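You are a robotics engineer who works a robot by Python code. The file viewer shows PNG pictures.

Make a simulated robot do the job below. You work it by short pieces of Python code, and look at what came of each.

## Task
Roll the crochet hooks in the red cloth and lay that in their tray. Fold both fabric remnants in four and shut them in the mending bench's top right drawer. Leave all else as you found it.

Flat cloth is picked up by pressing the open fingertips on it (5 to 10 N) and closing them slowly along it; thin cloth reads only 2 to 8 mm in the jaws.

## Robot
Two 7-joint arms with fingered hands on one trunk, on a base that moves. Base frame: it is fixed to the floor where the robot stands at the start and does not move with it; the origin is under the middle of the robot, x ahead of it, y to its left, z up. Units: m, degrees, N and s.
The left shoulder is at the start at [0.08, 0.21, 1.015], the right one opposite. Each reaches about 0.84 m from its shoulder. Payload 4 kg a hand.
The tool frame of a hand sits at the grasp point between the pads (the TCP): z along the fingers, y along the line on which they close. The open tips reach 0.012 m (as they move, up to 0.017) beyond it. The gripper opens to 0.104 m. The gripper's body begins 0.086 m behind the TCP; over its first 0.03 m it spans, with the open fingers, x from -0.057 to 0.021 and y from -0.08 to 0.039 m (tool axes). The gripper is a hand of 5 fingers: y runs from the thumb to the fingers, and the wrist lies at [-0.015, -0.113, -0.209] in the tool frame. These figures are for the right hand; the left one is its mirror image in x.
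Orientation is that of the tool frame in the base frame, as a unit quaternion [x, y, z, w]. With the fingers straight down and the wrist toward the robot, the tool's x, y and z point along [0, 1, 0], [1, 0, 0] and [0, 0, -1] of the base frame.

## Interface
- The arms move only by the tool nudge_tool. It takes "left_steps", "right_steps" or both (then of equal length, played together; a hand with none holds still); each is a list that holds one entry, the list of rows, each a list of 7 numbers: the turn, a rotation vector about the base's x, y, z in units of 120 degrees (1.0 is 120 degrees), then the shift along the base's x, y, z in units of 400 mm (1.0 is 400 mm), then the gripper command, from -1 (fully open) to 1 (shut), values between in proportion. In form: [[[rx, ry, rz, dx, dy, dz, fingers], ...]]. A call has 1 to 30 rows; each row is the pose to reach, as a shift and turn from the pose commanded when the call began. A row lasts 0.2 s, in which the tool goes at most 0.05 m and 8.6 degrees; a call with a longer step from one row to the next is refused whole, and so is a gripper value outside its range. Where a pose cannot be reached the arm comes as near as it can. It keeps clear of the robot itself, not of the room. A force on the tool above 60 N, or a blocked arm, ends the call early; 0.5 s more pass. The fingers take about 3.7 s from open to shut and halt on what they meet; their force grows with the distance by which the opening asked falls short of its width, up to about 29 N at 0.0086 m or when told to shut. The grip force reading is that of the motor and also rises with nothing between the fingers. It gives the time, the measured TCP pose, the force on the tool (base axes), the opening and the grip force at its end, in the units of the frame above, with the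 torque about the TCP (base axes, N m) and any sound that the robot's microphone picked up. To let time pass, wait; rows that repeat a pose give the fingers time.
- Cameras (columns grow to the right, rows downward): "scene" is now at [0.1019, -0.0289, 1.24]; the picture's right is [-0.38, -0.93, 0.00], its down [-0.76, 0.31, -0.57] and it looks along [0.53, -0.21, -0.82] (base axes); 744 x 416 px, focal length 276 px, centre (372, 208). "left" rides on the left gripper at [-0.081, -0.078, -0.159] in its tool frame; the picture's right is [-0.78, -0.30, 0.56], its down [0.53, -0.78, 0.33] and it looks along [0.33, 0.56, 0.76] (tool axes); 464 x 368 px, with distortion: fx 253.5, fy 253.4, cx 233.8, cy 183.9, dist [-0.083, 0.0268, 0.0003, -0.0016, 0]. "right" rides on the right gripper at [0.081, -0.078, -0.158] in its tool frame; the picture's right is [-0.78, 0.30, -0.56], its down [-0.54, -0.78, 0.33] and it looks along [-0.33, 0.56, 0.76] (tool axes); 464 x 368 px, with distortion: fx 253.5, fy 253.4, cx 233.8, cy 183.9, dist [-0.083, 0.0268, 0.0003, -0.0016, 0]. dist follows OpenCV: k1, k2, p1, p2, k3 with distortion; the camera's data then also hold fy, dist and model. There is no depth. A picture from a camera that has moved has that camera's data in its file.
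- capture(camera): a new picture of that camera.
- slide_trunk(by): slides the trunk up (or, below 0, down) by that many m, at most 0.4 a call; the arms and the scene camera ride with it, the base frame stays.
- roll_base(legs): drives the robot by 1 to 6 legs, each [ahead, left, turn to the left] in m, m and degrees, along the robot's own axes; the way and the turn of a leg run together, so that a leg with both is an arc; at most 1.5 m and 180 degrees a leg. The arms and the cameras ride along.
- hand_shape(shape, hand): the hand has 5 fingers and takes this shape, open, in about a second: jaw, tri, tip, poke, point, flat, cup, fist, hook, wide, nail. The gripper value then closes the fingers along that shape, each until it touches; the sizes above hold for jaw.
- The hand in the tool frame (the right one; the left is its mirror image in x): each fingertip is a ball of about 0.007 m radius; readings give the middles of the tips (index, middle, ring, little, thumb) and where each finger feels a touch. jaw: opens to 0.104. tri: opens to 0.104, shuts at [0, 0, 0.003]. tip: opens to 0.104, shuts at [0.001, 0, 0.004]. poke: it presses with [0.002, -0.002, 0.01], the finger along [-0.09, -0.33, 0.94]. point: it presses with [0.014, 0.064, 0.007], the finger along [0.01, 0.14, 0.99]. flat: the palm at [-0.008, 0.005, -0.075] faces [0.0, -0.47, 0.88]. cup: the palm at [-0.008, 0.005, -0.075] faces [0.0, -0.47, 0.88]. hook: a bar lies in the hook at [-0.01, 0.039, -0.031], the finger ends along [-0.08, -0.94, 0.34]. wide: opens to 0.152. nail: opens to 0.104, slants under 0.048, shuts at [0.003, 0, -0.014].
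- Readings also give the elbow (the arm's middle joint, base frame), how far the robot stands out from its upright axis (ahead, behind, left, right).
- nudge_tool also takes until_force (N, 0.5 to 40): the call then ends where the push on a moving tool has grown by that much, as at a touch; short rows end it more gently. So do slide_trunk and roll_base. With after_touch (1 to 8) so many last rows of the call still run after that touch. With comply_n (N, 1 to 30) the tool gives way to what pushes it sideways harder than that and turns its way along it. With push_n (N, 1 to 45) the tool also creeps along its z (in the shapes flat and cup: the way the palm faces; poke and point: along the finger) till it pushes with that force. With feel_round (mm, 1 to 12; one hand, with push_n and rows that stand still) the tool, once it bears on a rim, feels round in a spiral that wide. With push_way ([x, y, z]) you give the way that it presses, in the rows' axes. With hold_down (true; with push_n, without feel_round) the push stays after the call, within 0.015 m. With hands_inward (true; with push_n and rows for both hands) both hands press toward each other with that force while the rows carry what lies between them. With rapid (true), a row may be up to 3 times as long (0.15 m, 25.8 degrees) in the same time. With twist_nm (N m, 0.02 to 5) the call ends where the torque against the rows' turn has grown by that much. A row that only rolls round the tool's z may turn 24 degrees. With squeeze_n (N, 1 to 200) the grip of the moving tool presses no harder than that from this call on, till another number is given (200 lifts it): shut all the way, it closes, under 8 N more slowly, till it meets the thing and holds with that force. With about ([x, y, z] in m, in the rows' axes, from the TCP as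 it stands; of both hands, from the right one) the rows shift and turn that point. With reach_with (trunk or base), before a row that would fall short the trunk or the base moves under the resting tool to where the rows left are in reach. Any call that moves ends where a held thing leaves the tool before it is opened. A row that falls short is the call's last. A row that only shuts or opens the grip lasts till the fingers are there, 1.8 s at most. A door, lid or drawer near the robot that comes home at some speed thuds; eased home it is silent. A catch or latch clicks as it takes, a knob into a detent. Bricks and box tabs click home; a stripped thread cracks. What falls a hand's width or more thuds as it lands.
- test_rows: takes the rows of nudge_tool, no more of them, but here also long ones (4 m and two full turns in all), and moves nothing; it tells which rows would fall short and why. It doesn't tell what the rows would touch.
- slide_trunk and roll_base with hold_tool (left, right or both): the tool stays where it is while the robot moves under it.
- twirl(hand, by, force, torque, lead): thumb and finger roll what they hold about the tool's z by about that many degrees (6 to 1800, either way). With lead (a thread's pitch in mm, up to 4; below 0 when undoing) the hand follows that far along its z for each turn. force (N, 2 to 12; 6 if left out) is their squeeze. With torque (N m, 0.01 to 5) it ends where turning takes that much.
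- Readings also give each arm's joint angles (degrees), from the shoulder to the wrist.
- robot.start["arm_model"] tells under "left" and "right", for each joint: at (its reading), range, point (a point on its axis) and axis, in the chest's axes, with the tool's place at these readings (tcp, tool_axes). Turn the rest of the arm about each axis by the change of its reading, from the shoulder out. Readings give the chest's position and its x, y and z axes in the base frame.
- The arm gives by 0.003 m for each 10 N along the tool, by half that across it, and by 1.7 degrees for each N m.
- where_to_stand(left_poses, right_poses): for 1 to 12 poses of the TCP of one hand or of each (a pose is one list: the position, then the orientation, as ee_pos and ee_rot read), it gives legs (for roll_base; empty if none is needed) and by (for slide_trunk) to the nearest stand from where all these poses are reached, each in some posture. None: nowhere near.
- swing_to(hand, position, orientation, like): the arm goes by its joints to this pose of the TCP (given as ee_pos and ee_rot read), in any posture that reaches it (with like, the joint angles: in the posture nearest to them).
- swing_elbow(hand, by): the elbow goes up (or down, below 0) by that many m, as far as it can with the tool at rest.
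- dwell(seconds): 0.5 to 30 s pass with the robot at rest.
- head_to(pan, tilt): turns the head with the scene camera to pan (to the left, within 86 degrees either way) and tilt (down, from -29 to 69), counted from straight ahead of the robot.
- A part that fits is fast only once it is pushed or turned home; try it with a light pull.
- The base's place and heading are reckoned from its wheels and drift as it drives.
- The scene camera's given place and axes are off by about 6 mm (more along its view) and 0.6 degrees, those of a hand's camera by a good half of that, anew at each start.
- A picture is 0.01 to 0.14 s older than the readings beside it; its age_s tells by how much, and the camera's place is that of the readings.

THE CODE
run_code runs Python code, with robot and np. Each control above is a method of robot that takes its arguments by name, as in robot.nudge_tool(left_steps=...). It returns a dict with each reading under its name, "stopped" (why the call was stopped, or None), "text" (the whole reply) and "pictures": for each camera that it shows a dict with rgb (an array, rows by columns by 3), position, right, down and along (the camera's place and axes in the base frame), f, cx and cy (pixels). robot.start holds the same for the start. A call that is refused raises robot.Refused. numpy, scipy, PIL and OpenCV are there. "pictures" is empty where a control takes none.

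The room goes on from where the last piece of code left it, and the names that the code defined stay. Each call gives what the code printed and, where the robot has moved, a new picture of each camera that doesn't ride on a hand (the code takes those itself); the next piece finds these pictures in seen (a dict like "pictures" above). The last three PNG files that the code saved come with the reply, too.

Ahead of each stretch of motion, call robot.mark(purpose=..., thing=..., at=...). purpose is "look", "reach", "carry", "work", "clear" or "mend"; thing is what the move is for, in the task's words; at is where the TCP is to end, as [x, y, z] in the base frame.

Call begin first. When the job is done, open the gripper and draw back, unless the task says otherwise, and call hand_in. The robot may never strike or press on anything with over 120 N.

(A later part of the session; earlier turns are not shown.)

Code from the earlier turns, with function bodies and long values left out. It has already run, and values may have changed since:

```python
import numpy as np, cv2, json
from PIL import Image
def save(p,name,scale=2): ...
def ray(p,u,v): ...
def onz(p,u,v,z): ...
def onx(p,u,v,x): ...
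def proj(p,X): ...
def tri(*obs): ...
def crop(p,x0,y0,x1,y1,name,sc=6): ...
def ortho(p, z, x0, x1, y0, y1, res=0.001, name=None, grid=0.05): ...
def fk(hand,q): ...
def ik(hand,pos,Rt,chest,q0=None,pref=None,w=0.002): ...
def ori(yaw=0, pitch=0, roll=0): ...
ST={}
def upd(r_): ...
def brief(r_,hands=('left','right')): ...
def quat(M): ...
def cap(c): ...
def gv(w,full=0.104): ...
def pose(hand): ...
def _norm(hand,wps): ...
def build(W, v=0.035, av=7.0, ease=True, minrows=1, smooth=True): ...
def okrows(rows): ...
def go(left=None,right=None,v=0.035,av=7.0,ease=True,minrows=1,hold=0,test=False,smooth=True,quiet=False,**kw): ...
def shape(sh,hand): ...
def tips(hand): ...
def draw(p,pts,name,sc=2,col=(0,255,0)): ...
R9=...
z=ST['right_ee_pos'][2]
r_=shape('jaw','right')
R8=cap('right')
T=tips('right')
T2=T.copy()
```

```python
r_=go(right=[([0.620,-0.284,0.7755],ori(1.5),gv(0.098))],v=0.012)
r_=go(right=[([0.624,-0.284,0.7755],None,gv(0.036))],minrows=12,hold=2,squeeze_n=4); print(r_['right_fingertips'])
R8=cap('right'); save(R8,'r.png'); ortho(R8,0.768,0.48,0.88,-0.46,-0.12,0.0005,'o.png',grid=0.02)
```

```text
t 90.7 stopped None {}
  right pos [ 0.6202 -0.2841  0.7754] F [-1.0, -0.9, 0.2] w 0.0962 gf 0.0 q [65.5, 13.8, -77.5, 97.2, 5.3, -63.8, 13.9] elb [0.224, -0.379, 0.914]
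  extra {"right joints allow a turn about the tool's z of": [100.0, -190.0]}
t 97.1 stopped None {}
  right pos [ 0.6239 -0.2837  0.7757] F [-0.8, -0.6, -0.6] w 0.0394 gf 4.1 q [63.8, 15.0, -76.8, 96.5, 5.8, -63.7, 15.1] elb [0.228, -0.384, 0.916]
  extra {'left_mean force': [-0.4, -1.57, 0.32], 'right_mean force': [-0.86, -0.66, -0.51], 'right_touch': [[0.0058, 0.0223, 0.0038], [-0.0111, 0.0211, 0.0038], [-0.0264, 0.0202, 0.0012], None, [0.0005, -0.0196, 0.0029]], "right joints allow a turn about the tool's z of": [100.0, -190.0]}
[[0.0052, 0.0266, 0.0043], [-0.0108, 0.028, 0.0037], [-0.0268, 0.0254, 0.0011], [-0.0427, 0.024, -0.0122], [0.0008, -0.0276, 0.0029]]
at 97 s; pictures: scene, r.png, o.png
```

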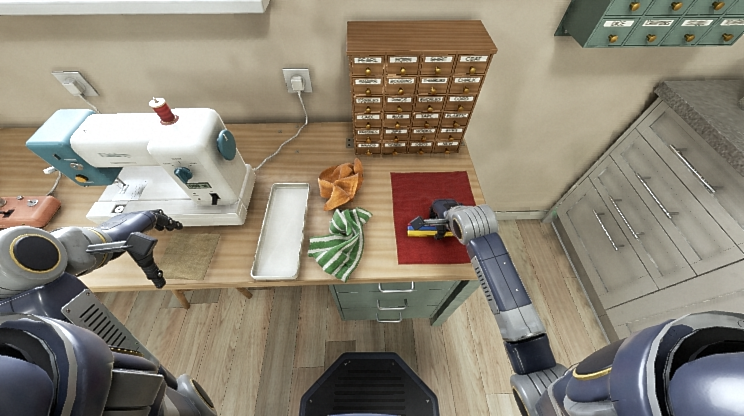

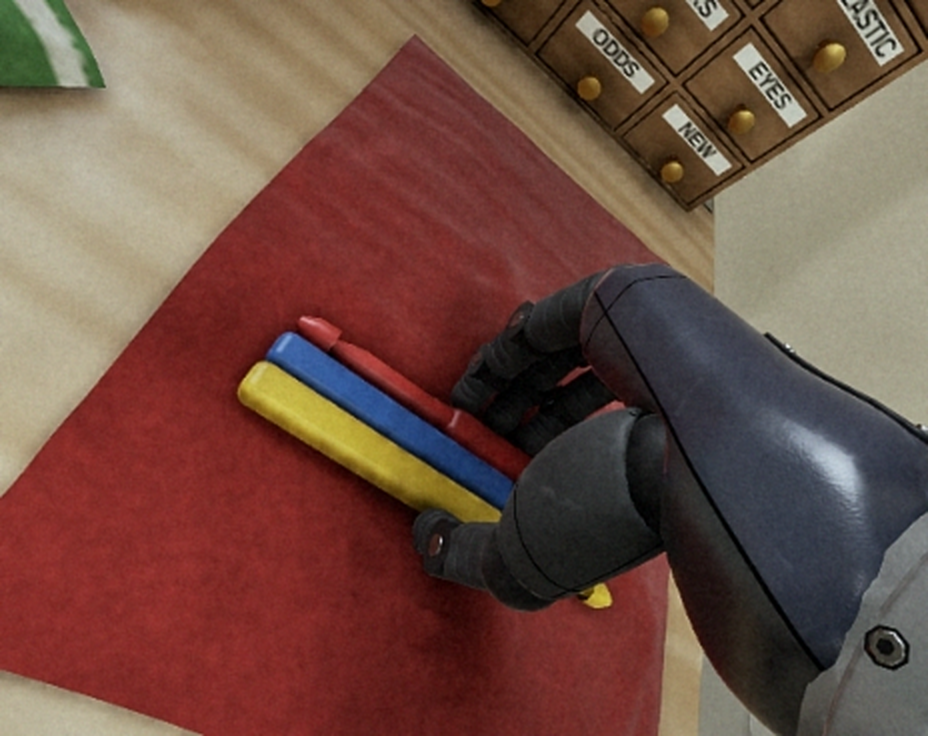

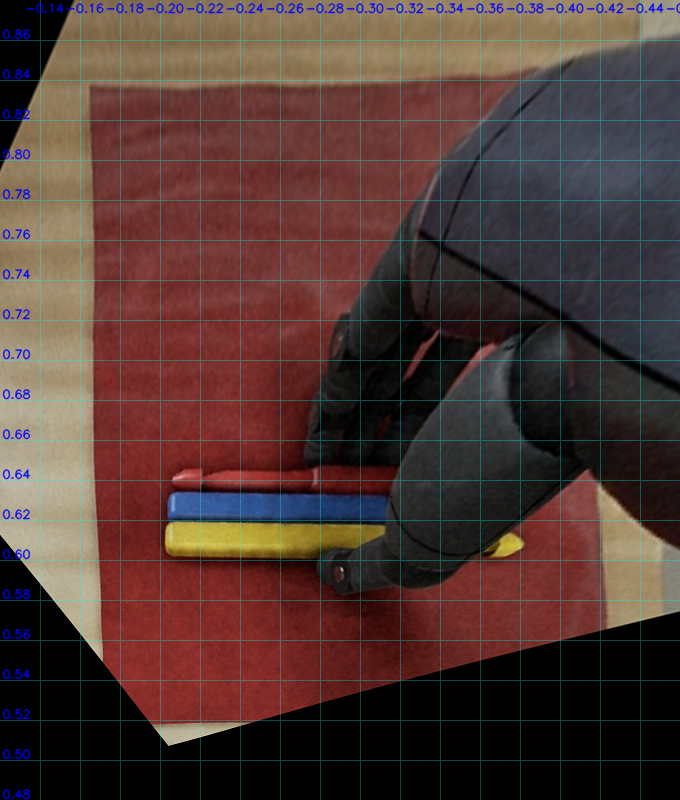

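```python
ZT=0.760
r_=go(right=[([0.626,-0.285,0.7795],None),([0.642,-0.287,0.7795],None),([0.644,-0.287,0.7755],None)],v=0.005)
robot.mark(purpose='clear',thing='crochet hooks',at=[0.63,-0.30,0.82])
r_=go(right=[(None,None,gv(0.054))],hold=2,squeeze_n=200)
robot.mark(purpose='reach',thing='red cloth',at=[0.552,-0.40,0.772])
Lw=[([0.47,0.20,0.94],ori(5),gv(0.09)),([0.52,-0.08,0.89],ori(-8),gv(0.05)),([0.548,-0.192,0.815],ori(-10,1.5),gv(0.036))]
Rw=[([0.643,-0.288,0.81],None),([0.58,-0.38,0.83],ori(10),gv(0.04)),([0.552,-0.402,0.815],ori(13,1.5),gv(0.036))]
go(left=Lw,right=Rw,test=True)
r_=go(left=Lw,right=Rw,v=[0.025,0.04,0.025])
def look(z=None,box=(0.46,0.88,-0.46,-0.10),res=0.0006,hands=('left','right'),showtips=True):
    global PL,PR,PS
    z=ZT+0.001 if z is None else z
    ims=[];os_=[]
    for h_ in hands:
        p=cap(h_)
        if h_=='left': PL=p
        else: PR=p
        im=cv2.resize(p['rgb'],None,fx=2,fy=2,interpolation=cv2.INTER_CUBIC)
        o=ortho(p,z,*box,res,grid=0.02 if res<0.0008 else 0.05)
        if showtips:
            for hh in hands:
                T=tips(hh)[[0,1,4]]
                for t in T:
                    cv2.circle(o,(int((box[3]-t[1])/res),int((box[1]-t[0])/res)),int(0.007/res),(0,255,0),1)
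        ims.append(im);os_.append(o)
    Image.fromarray(np.hstack(ims)).save('h.png'); Image.fromarray(np.hstack(os_)).save('o.png')
look()
```

```text
t 99.1 stopped None {}
  right pos [ 0.6441 -0.2869  0.7755] F [-0.9, -1.4, 1.2] w 0.0394 gf 3.5 q [57.0, 20.6, -73.1, 92.5, 8.7, -62.7, 18.6] elb [0.252, -0.404, 0.924]
  extra {'right_touch': [[0.0065, 0.022, 0.0038], [-0.0103, 0.0214, 0.0048], [-0.0269, 0.0204, 0.0023], None, [-0.0008, -0.0198, 0.0032]], "right joints allow a turn about the tool's z of": [110.0, -180.0]}
t 100.6 stopped None {}
  right pos [ 0.644  -0.2871  0.7754] F [-0.8, -1.8, 0.8] w 0.0534 gf 0.1 q [57.0, 20.6, -73.1, 92.5, 8.7, -62.7, 18.6] elb [0.252, -0.404, 0.924]
  extra {'left_mean force': [-0.45, -1.57, 0.32], 'right_mean force': [-0.85, -1.72, 0.81], "right joints allow a turn about the tool's z of": [110.0, -180.0]}
every row is in reach
left fingertips at the last pose, as now bent (base frame): [[0.604, -0.208, 0.813], [0.608, -0.191, 0.813], [0.612, -0.174, 0.817], [0.611, -0.159, 0.835], [0.49, -0.181, 0.811]]
right fingertips at the last pose, as now bent (base frame): [[0.584, -0.389, 0.812], [0.588, -0.405, 0.812], [0.591, -0.421, 0.816], [0.598, -0.436, 0.828], [0.518, -0.41, 0.812]]
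t 105.7 stopped None {}
  left pos [ 0.5478 -0.191   0.8146] F [-0.2, -0.2, 1.4] w 0.0374 gf 0.0 q [-1.5, 30.0, -68.4, 91.4, -5.6, -83.3, 61.7] elb [0.356, 0.126, 0.942]
  right pos [ 0.5521 -0.4029  0.8154] F [0.9, -0.6, 0.3] w 0.036 gf 0.2 q [103.6, 4.3, -75.5, 108.0, 28.4, -78.8, -37.8] elb [0.19, -0.322, 0.906]
  extra {"left joints allow a turn about the tool's z of": [210.0, -70.0], "right joints allow a turn about the tool's z of": [80.0, -190.0]}
at 106 s; pictures: scene, h.png, o.png
```

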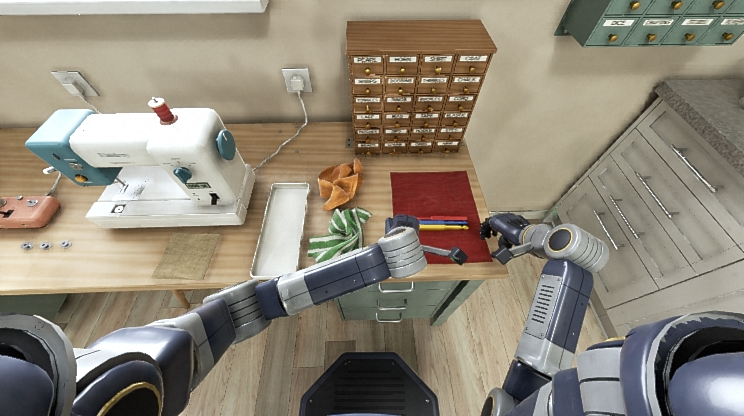

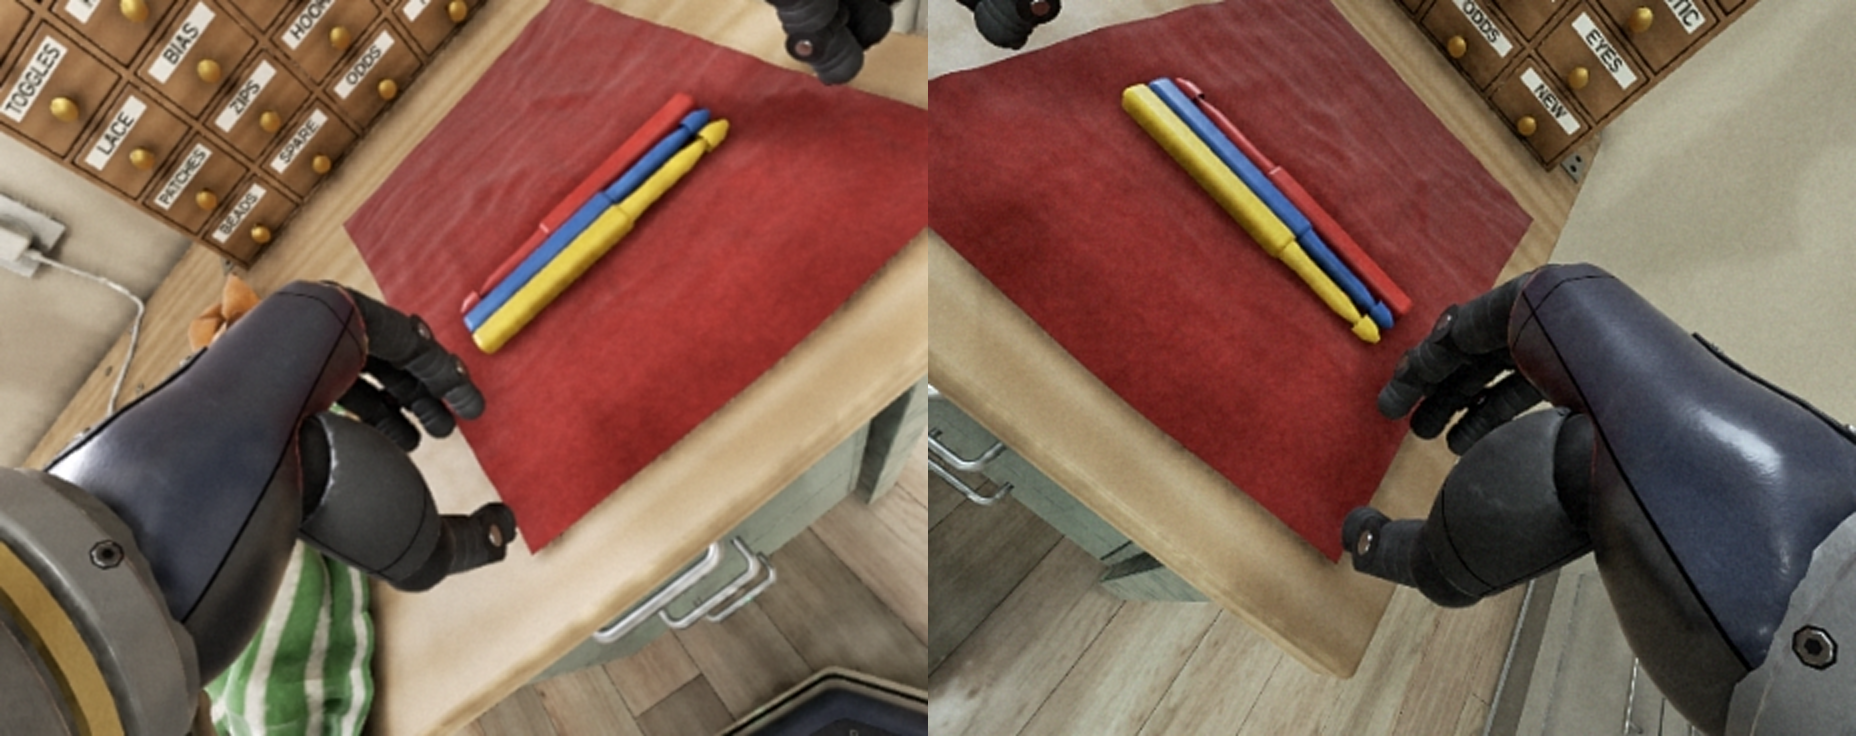

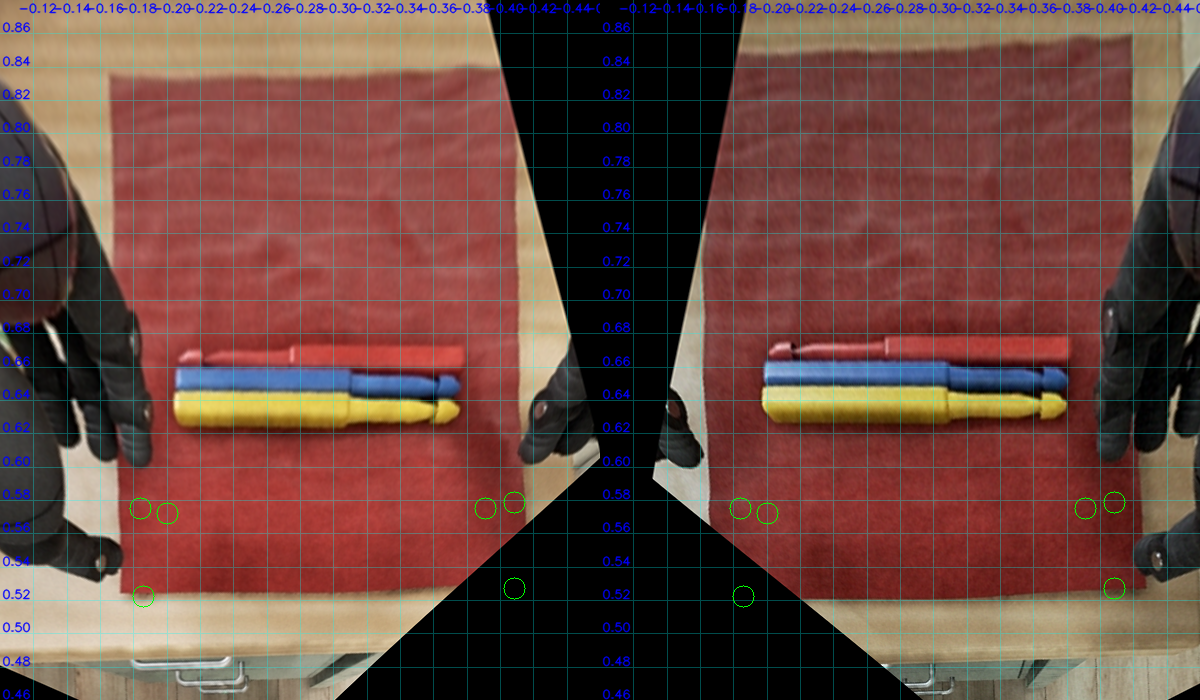

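```python
r_=go(left=[([0.554,-0.193,0.776],None)],right=[([0.558,-0.400,0.776],None)],v=0.012)
robot.mark(purpose='work',thing='red cloth',at=[0.558,-0.40,0.77])
def press(hands,n=7,rows=6):
    return go(**{h_:[(None,None,None)] for h_ in hands},minrows=rows,push_n=n)
r_=press(['left','right'],7,7); print(r_['left_fingertips'],r_['right_fingertips'])
r_=go(left=[(None,None,1.0)],right=[(None,None,1.0)],minrows=12,ease=False,hold=3,push_n=7)
look()
```

```text
t 107.3 stopped None {}
  left pos [ 0.5541 -0.193   0.7763] F [0.2, 0.5, 1.5] w 0.0374 gf 0.0 q [-1.3, 27.9, -69.2, 85.1, -7.9, -76.2, 63.2] elb [0.347, 0.126, 0.939]
  right pos [ 0.5579 -0.3995  0.7758] F [0.0, -0.8, -1.3] w 0.036 gf 0.0 q [98.9, -2.3, -67.4, 101.7, 25.1, -73.6, -46.2] elb [0.198, -0.287, 0.908]
  extra {"left joints allow a turn about the tool's z of": [180.0, -130.0], "right joints allow a turn about the tool's z of": [80.0, -190.0]}
t 109.2 stopped None {}
  left pos [ 0.5542 -0.1936  0.7725] F [-0.2, 0.6, 7.8] w 0.035 gf 0.1 q [-1.6, 27.9, -68.9, 84.1, -7.7, -75.4, 63.3] elb [0.347, 0.126, 0.938]
  right pos [ 0.558  -0.3982  0.7728] F [-0.2, -1.7, 6.1] w 0.0357 gf 0.0 q [98.7, -2.8, -67.1, 101.1, 24.7, -72.8, -46.7] elb [0.198, -0.284, 0.908]
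  extra {'left_mean force': [-0.15, 0.64, 4.96], 'left_touch': [None, None, None, None, [-0.003, -0.0296, 0.012]], 'right_mean force': [-0.44, -1.2, 5.71], 'right_touch': [None, None, None, None, [0.0046, -0.0293, 0.0115]], "left joints allow a turn about the tool's z of": [180.0, -130.0], "right joints allow a turn about the tool's z of": [80.0, -190.0]}
[[-0.0051, 0.025, 0.0043], [0.0112, 0.0255, 0.0042], [0.0266, 0.0262, 0.0003], [0.0431, 0.0273, -0.0125], [0.0014, -0.0259, 0.0029]] [[0.0064, 0.0246, 0.0039], [-0.0115, 0.0245, 0.0041], [-0.0265, 0.0252, 0.0014], [-0.0434, 0.0282, -0.0122], [0.0003, -0.0258, 0.0028]]
t 114.7 stopped stopped in row 13 (left hand): the held thing left the tool; the commanded pose is now the measured one {}
  left pos [ 0.5555 -0.1935  0.7713] F [-1.0, 0.1, 3.5] w 0.0 gf 0.0 q [-1.3, 27.3, -69.1, 84.2, -8.8, -74.8, 63.5] elb [0.344, 0.126, 0.937]
  right pos [ 0.5587 -0.3979  0.7712] F [-0.3, -2.3, 1.4] w 0.0027 gf 28.7 q [98.6, -3.8, -66.1, 101.1, 24.8, -72.5, -48.1] elb [0.199, -0.279, 0.908]
  extra {'left_mean force': [0.23, -0.34, 6.64], 'right_mean force': [0.23, -0.46, 6.52], "left joints allow a turn about the tool's z of": [180.0, -130.0], "right joints allow a turn about the tool's z of": [80.0, -190.0], 'stopped in row 13 (left hand)': 'the held thing left the tool; the commanded pose is now the measured one'}
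at 115 s; pictures: scene, h.png, o.png
```

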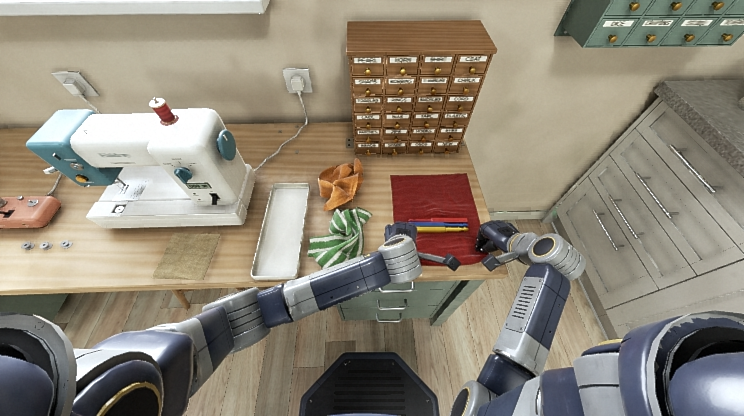

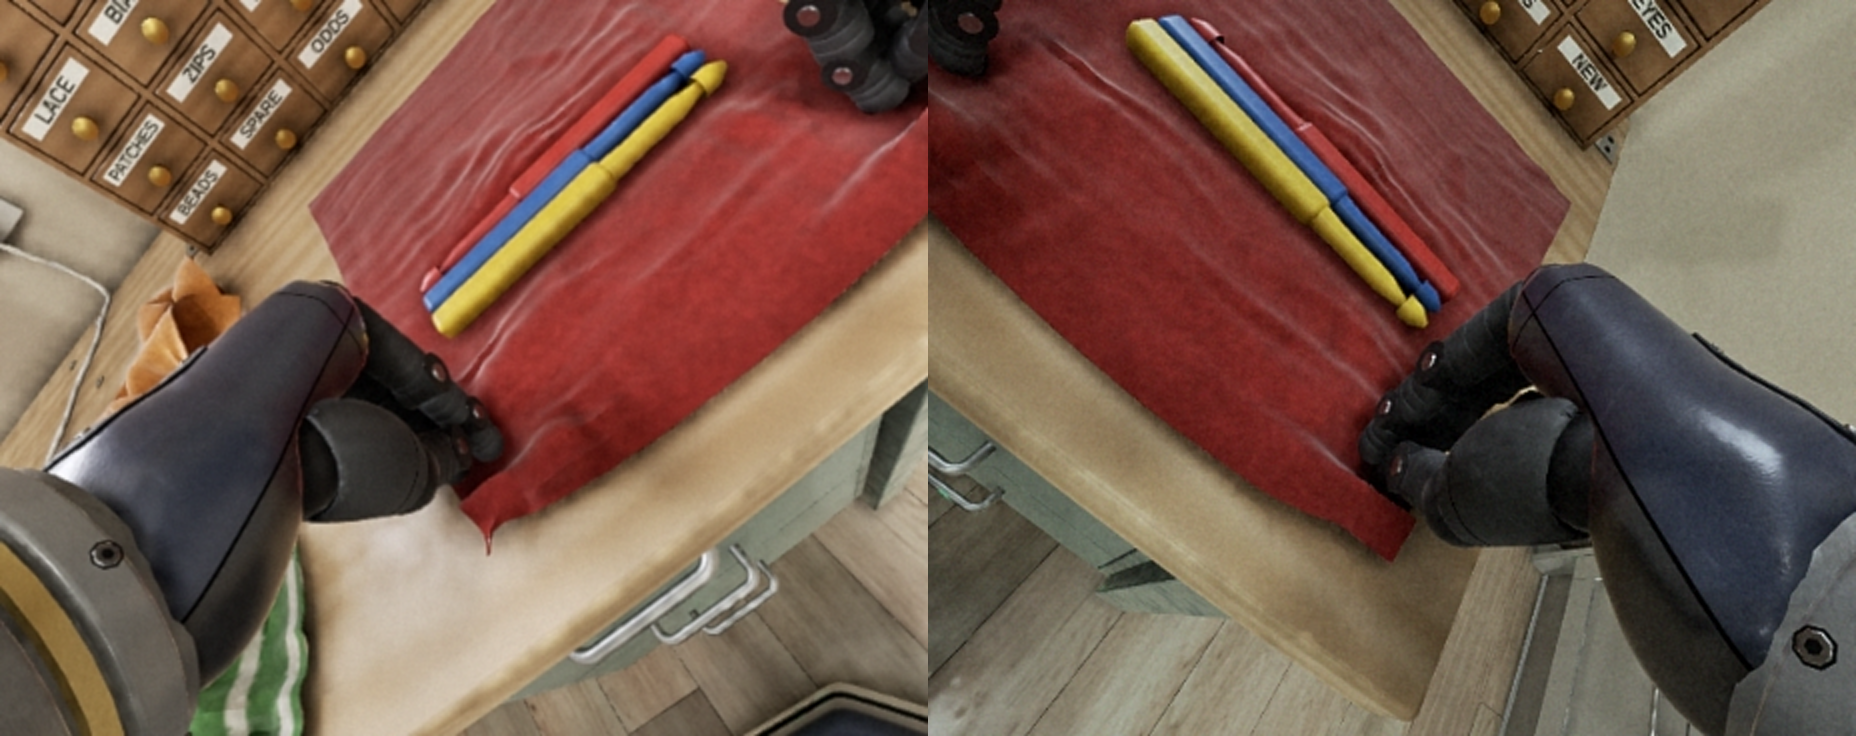

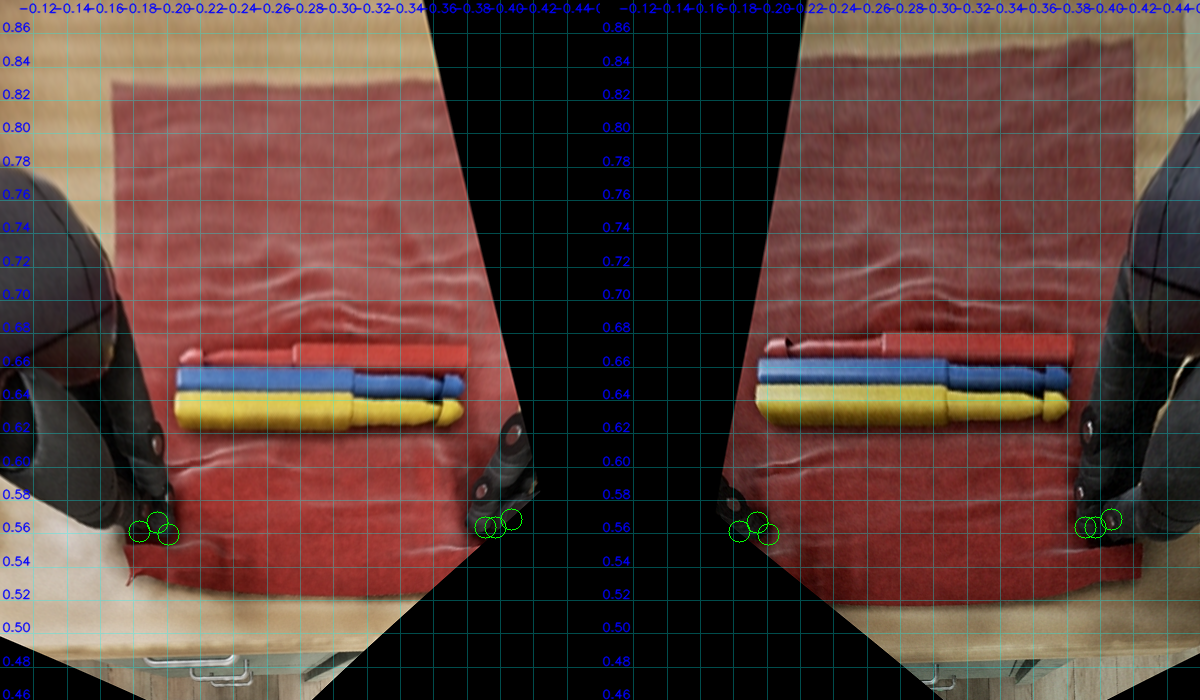

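```python
print(r_['text'])
a=cv2.resize(PL['rgb'][170:300,170:330],None,fx=6,fy=6,interpolation=cv2.INTER_CUBIC)
b=cv2.resize(PR['rgb'][170:300,140:300],None,fx=6,fy=6,interpolation=cv2.INTER_CUBIC)
im=np.hstack([a,b]).astype(float)/255
Image.fromarray((im**0.65*255).astype(np.uint8)).save('c.png')
```

```text
clock: 114.7
left_ee_pos: [0.5555, -0.1935, 0.7713]
left_ee_rot: [0.765, 0.643, 0.009, 0.015]
left_contact_force: [-1.0, 0.1, 3.5]
left_mean force: [0.23, -0.34, 6.64]
left_ft_torque: [-0.06, 0.16, 0.07]
left_gripper_width: 0.0
left_finger_force: 0.0
left_shape: jaw
left_fingertips: [[-0.0067, 0.0046, 0.0046], [0.0104, 0.004, 0.0032], [0.0271, 0.0014, 0.0013], [0.043, 0.003, -0.0118], [0.0008, 0.0112, -0.0032]]
left_joint angles: [-1.3, 27.3, -69.1, 84.2, -8.8, -74.8, 63.5]
left_elbow: [0.344, 0.126, 0.937]
right_ee_pos: [0.5587, -0.3979, 0.7712]
right_ee_rot: [0.622, 0.783, 0.013, 0.008]
right_contact_force: [-0.3, -2.3, 1.4]
right_mean force: [0.23, -0.46, 6.52]
right_ft_torque: [0.14, 0.04, 0.12]
right_gripper_width: 0.0027
right_finger_force: 28.7
right_shape: jaw
right_fingertips: [[0.0054, 0.0061, 0.0028], [-0.0112, 0.0075, 0.0022], [-0.0271, 0.0045, 0.0015], [-0.043, 0.0059, -0.0122], [-0.0007, 0.0048, -0.0017]]
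right_joint angles: [98.6, -3.8, -66.1, 101.1, 24.8, -72.5, -48.1]
right_elbow: [0.199, -0.279, 0.908]
left joints allow a turn about the tool's z of: [180.0, -130.0]
right joints allow a turn about the tool's z of: [80.0, -190.0]
trunk travel left (down, up): [-0.582, 0.258]
robot x, y, heading: [0.1371, -0.0997, 0.4]
stands out: [0.48, 0.27, 0.29, 0.4]
chest position: [0.1344, -0.1004, 1.2067]
chest axes: [[1.0, 0.0021, -0.0013], [-0.0021, 1.0, 0.0005], [0.0013, -0.0005, 1.0]]
head pan, tilt: [0.0, 55.1]
stopped in row 13 (left hand): the held thing left the tool; the commanded pose is now the measured one
at 115 s; pictures: c.png
```

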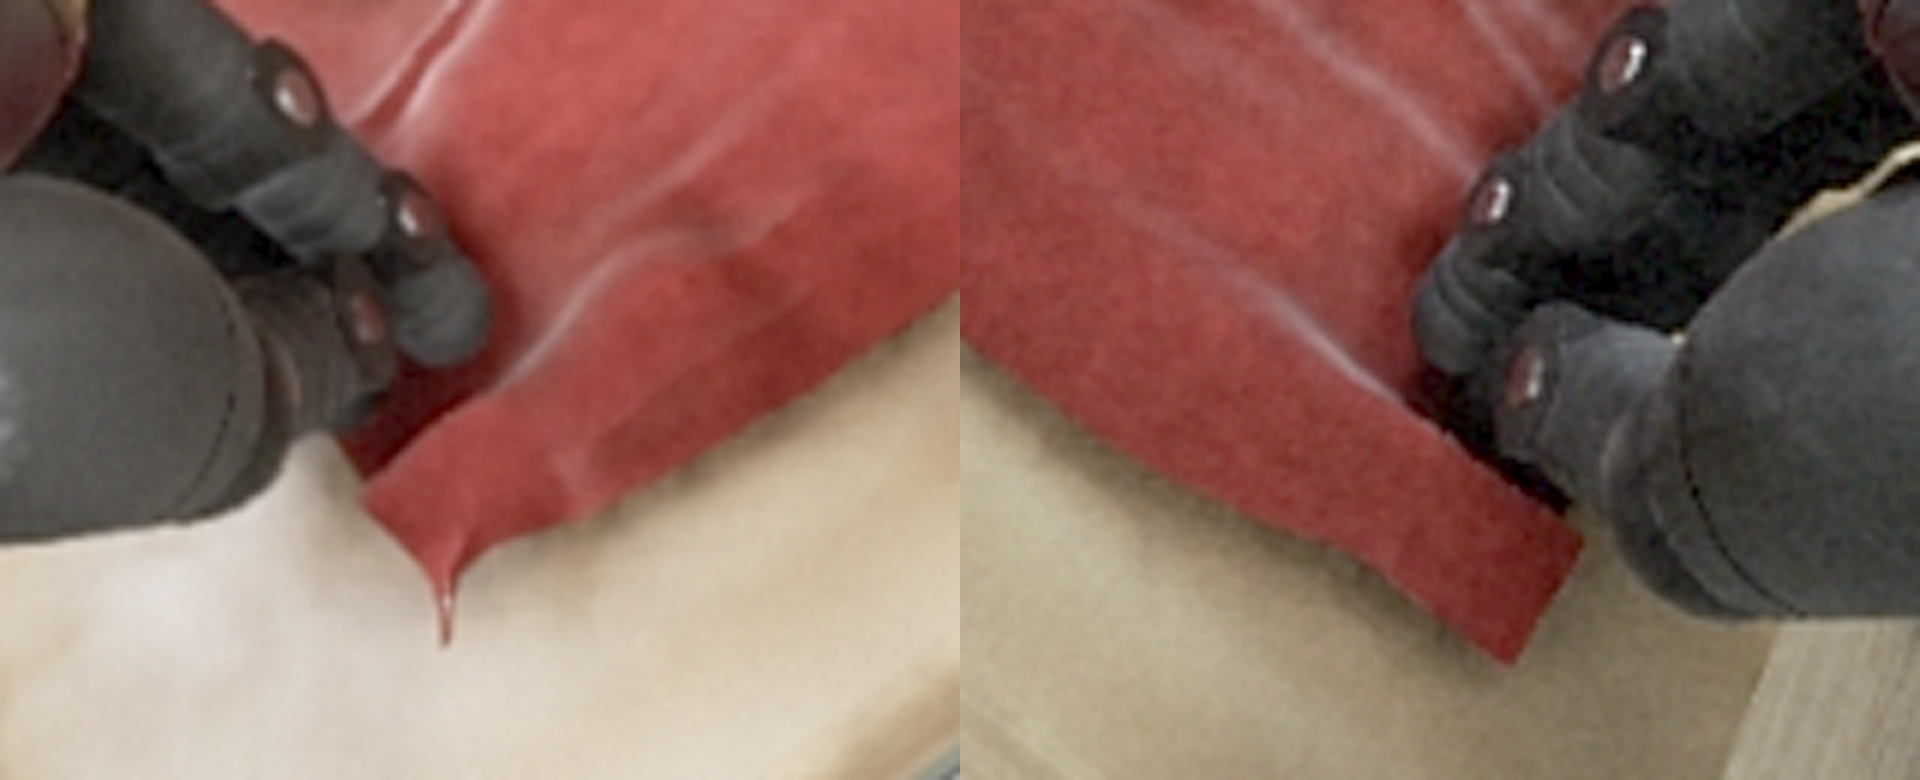

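```python
r_=go(left=[([0.557,-0.1935,0.79],None)],right=[([0.560,-0.398,0.79],None)],v=0.005)
print(r_['left_fingertips'],r_['right_fingertips'])
look()
def zoom():
    a=cv2.resize(PL['rgb'][150:310,150:350],None,fx=4.6,fy=4.6,interpolation=cv2.INTER_CUBIC)
    b=cv2.resize(PR['rgb'][150:310,120:320],None,fx=4.6,fy=4.6,interpolation=cv2.INTER_CUBIC)
    im=np.hstack([a,b]).astype(float)/255
    Image.fromarray((im**0.65*255).astype(np.uint8)).save('c.png')
zoom()
```

```text
t 119.1 stopped None {}
  left pos [ 0.5572 -0.1935  0.7887] F [-0.9, 0.4, -0.1] w 0.0 gf 2.9 q [-1.8, 28.5, -68.0, 86.5, -7.5, -77.7, 62.3] elb [0.349, 0.125, 0.94]
  right pos [ 0.5601 -0.3978  0.7892] F [-0.5, -0.8, -1.3] w 0.0 gf 3.1 q [97.4, -0.9, -67.3, 103.7, 25.7, -74.6, -43.6] elb [0.196, -0.295, 0.907]
  extra {"left joints allow a turn about the tool's z of": [190.0, -130.0], "right joints allow a turn about the tool's z of": [80.0, -190.0]}
[[-0.0078, 0.0022, 0.0025], [0.0121, 0.0019, 0.003], [0.0274, 0.0038, -0.0003], [0.0432, 0.0058, -0.0116], [0.0008, 0.0103, -0.0022]] [[0.0082, 0.0018, 0.0028], [-0.0119, 0.0028, 0.0042], [-0.0265, 0.0033, 0.0008], [-0.0432, 0.005, -0.0117], [-0.0014, 0.0048, -0.0006]]
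at 119 s; pictures: scene, h.png, o.png, c.png
```

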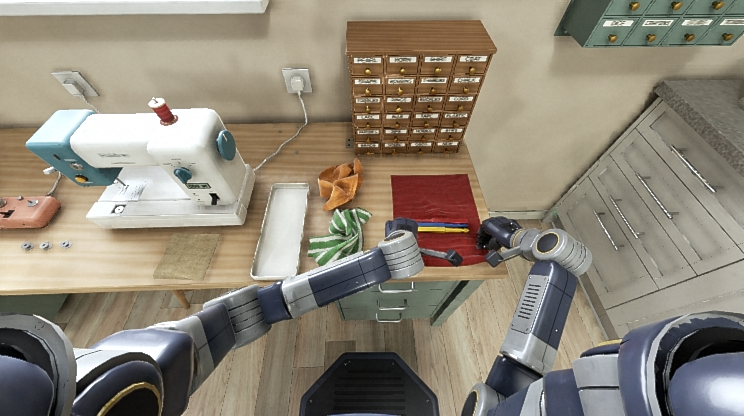

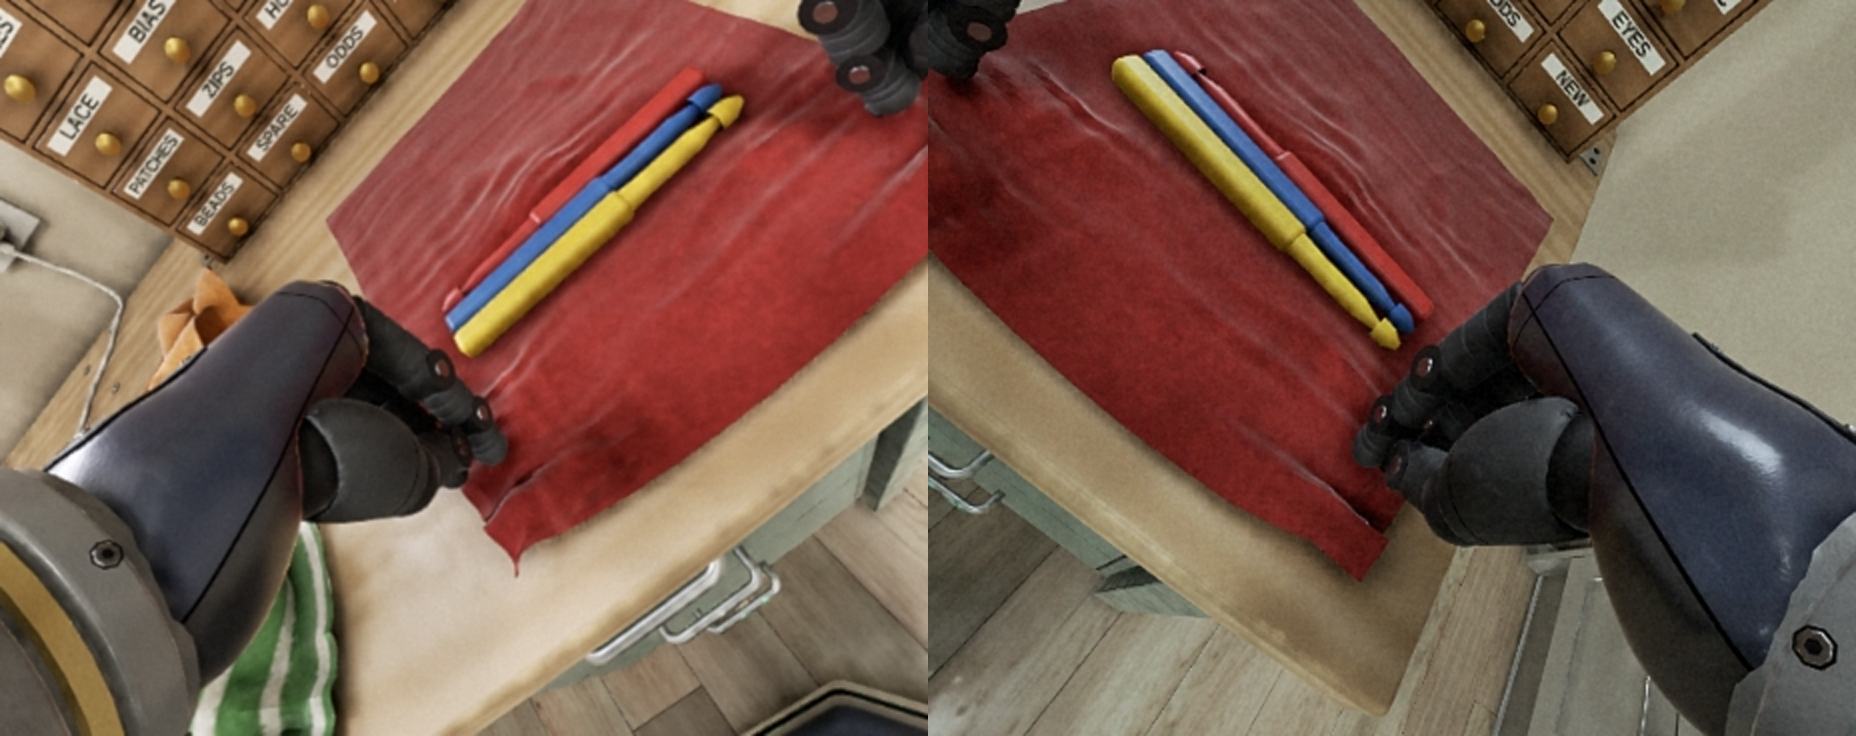

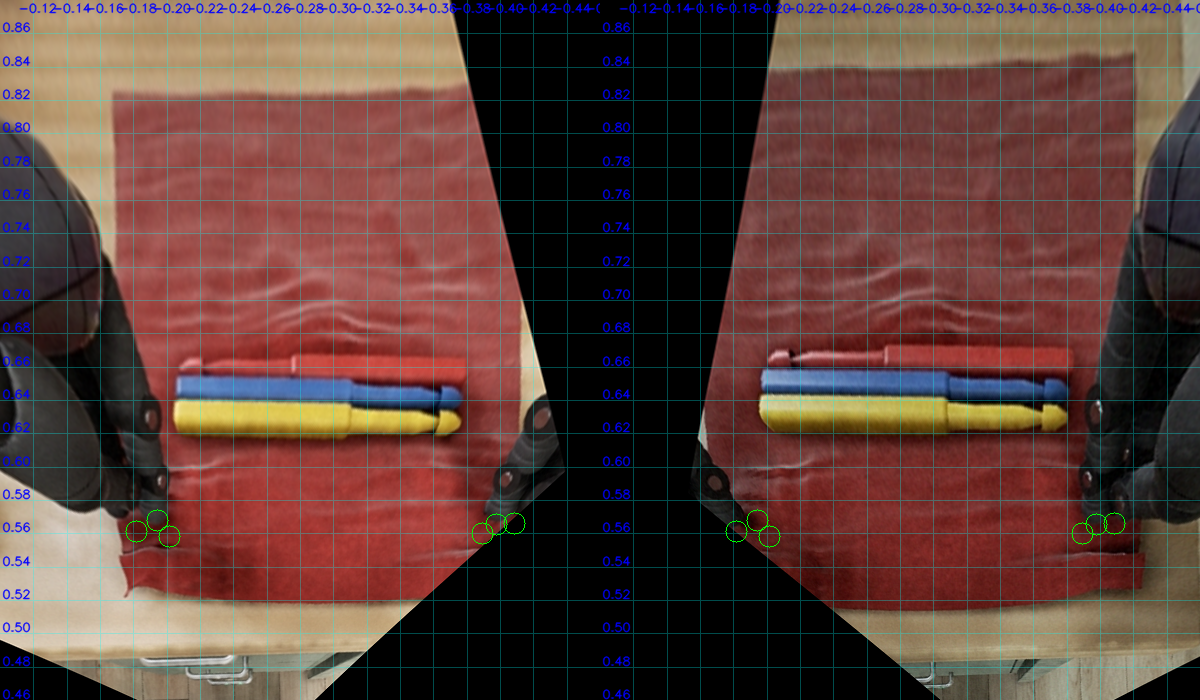

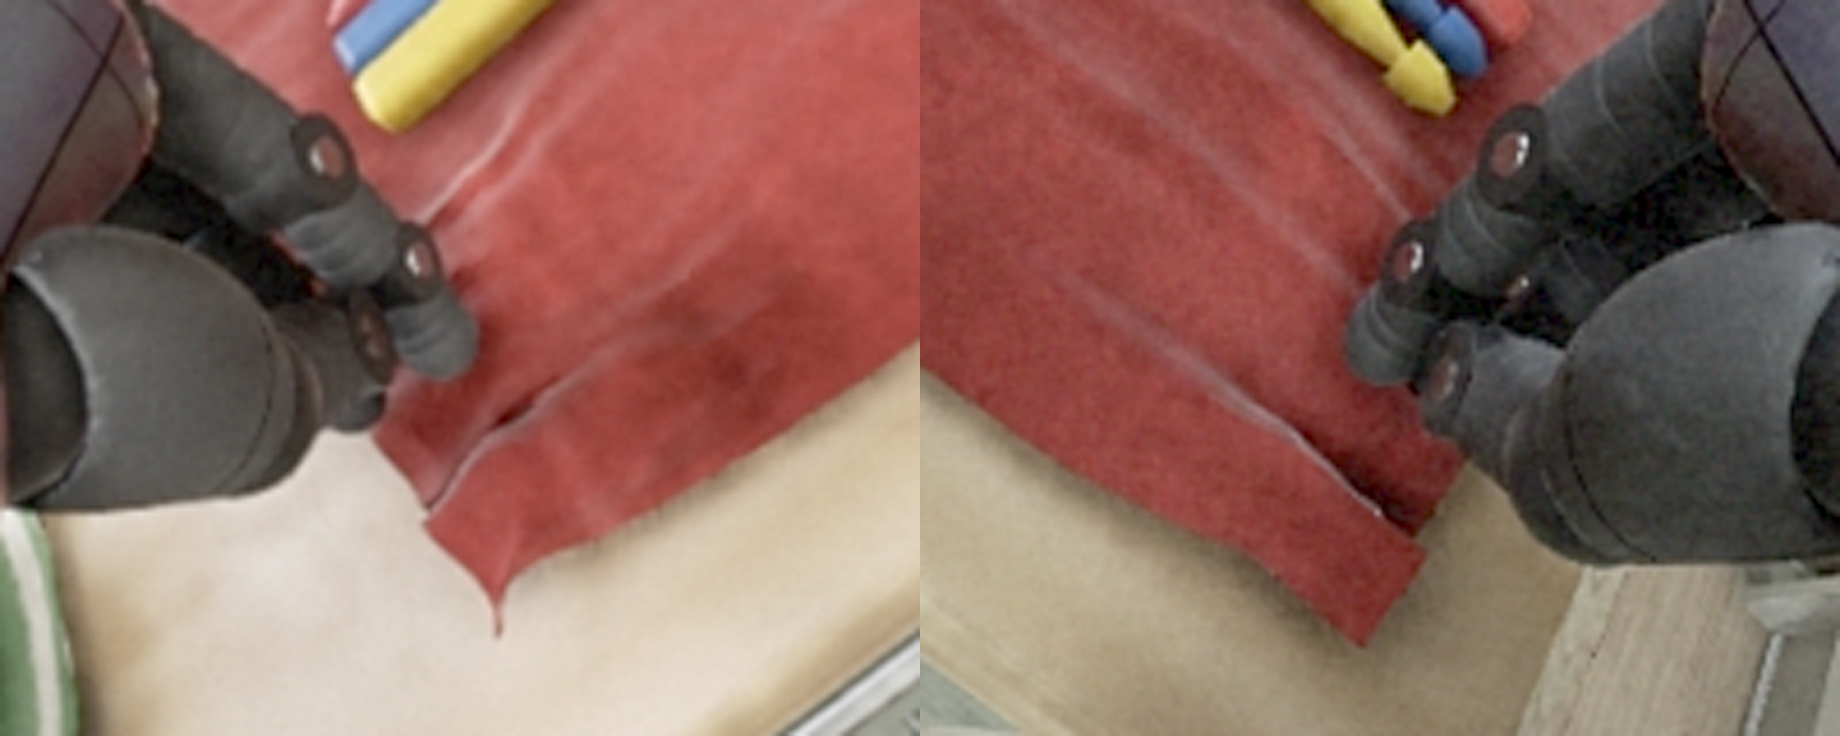

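```python
robot.mark(purpose='mend',thing='red cloth',at=[0.568,-0.398,0.771])
shape('tip','left')
r_=go(left=[([0.566,-0.190,0.79],ori(-8,0),gv(0.06))],right=[([0.568,-0.398,0.79],ori(11,-1),gv(0.06))],minrows=4,hold=3,squeeze_n=12)
print(r_['left_fingertips'],r_['right_fingertips'])
r_=go(left=[([0.566,-0.190,0.775],None)],right=[([0.568,-0.398,0.775],None)],v=0.008)
r_=press(['left','right'],7,7); print(r_['left_fingertips'],r_['right_fingertips'])
r_=go(left=[(None,None,gv(0.022))],right=[(None,None,gv(0.022))],minrows=12,ease=False,hold=1,push_n=7)
print(r_['left_fingertips'],r_['right_fingertips'])
look();zoom()
```

```text
t 122.3 stopped None {}
  left pos [ 0.5664 -0.1903  0.7901] F [-0.1, -0.3, 0.2] w 0.0581 gf 0.0 q [-3.2, 30.6, -65.8, 84.6, -4.5, -79.2, 62.1] elb [0.359, 0.121, 0.945]
  right pos [ 0.5682 -0.3983  0.7903] F [-2.0, -0.9, -0.3] w 0.0592 gf 0.1 q [88.8, 5.3, -65.7, 102.4, 24.7, -73.9, -33.1] elb [0.195, -0.33, 0.907]
  extra {'left_mean force': [-0.17, -0.21, 0.1], 'right_mean force': [-1.65, -0.67, -0.19], "left joints allow a turn about the tool's z of": [170.0, -120.0], "right joints allow a turn about the tool's z of": [60.0, -180.0]}
[[0.0005, 0.0364, 0.0035], [0.0091, -0.0036, -0.0488], [0.0248, -0.0067, -0.0559], [0.0372, -0.0078, -0.0615], [-0.0005, -0.0365, 0.0031]] [[0.0052, 0.0366, 0.0043], [-0.0112, 0.0377, 0.0038], [-0.0264, 0.0375, 0.0], [-0.0425, 0.0398, -0.0124], [-0.001, -0.038, 0.0025]]
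t 123.2 stopped None {}
  left pos [ 0.5658 -0.1892  0.7747] F [0.9, 0.1, 0.5] w 0.0602 gf 0.1 q [-2.8, 29.3, -66.2, 82.8, -5.8, -76.7, 62.6] elb [0.353, 0.122, 0.941]
  right pos [ 0.5677 -0.3978  0.7749] F [-0.1, -0.3, -0.5] w 0.0615 gf 0.1 q [89.7, 3.0, -65.0, 100.3, 23.9, -71.9, -36.1] elb [0.195, -0.317, 0.907]
  extra {"left joints allow a turn about the tool's z of": [160.0, -110.0], "right joints allow a turn about the tool's z of": [70.0, -180.0]}
t 125.0 stopped None {}
  left pos [ 0.566  -0.1896  0.7714] F [0.1, -0.1, 7.0] w 0.0605 gf 0.1 q [-2.9, 29.1, -66.2, 82.0, -6.1, -75.7, 62.8] elb [0.352, 0.122, 0.941]
  right pos [ 0.5684 -0.3972  0.7721] F [-1.6, 0.6, 6.1] w 0.0612 gf 0.1 q [89.8, 2.4, -64.7, 99.7, 24.1, -70.8, -37.2] elb [0.195, -0.3139, 0.907]
  extra {'left_mean force': [0.54, -0.08, 5.63], 'left_touch': [[-0.0033, 0.0396, 0.0119], None, None, None, None], 'right_mean force': [-0.97, -0.19, 5.82], "left joints allow a turn about the tool's z of": [160.0, -110.0], "right joints allow a turn about the tool's z of": [70.0, -180.0]}
[[0.0002, 0.0376, 0.0037], [0.0089, -0.0036, -0.0465], [0.025, -0.0068, -0.0548], [0.0372, -0.0078, -0.0615], [-0.0002, -0.038, 0.003]] [[0.0054, 0.0365, 0.0044], [-0.0109, 0.0362, 0.0039], [-0.0264, 0.0375, 0.0], [-0.0425, 0.0398, -0.0124], [-0.0001, -0.038, 0.0035]]
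t 132.8 stopped None {}
  left pos [ 0.5651 -0.1894  0.7702] F [-1.3, 0.3, 2.3] w 0.0231 gf 10.4 q [-3.2, 29.0, -65.9, 81.8, -6.1, -75.8, 62.7] elb [0.351, 0.121, 0.94]
  right pos [ 0.5679 -0.3973  0.7727] F [-2.7, -1.0, 8.9] w 0.0214 gf 0.0 q [89.3, 2.7, -64.5, 99.7, 23.8, -71.1, -36.6] elb [0.195, -0.316, 0.907]
  extra {'left_mean force': [-0.62, -0.19, 6.89], 'left_touch': [None, None, None, None, [-0.0034, -0.015, 0.0104]], 'right_mean force': [-1.06, -0.85, 7.1], 'right_touch': [[0.0103, 0.0194, 0.0123], None, None, None, None], "left joints allow a turn about the tool's z of": [160.0, -110.0], "right joints allow a turn about the tool's z of": [70.0, -180.0]}
[[-0.0015, 0.0112, 0.0017], [0.0094, -0.0042, -0.0493], [0.0253, -0.0075, -0.0574], [0.0361, -0.0081, -0.0633], [-0.0005, -0.0135, 0.001]] [[0.0056, 0.0194, 0.0044], [-0.0118, 0.0187, 0.0039], [-0.0269, 0.019, 0.0], [-0.0427, 0.0209, -0.0125], [0.0, -0.0199, 0.0031]]
at 133 s; pictures: scene, h.png, o.png, c.png
```

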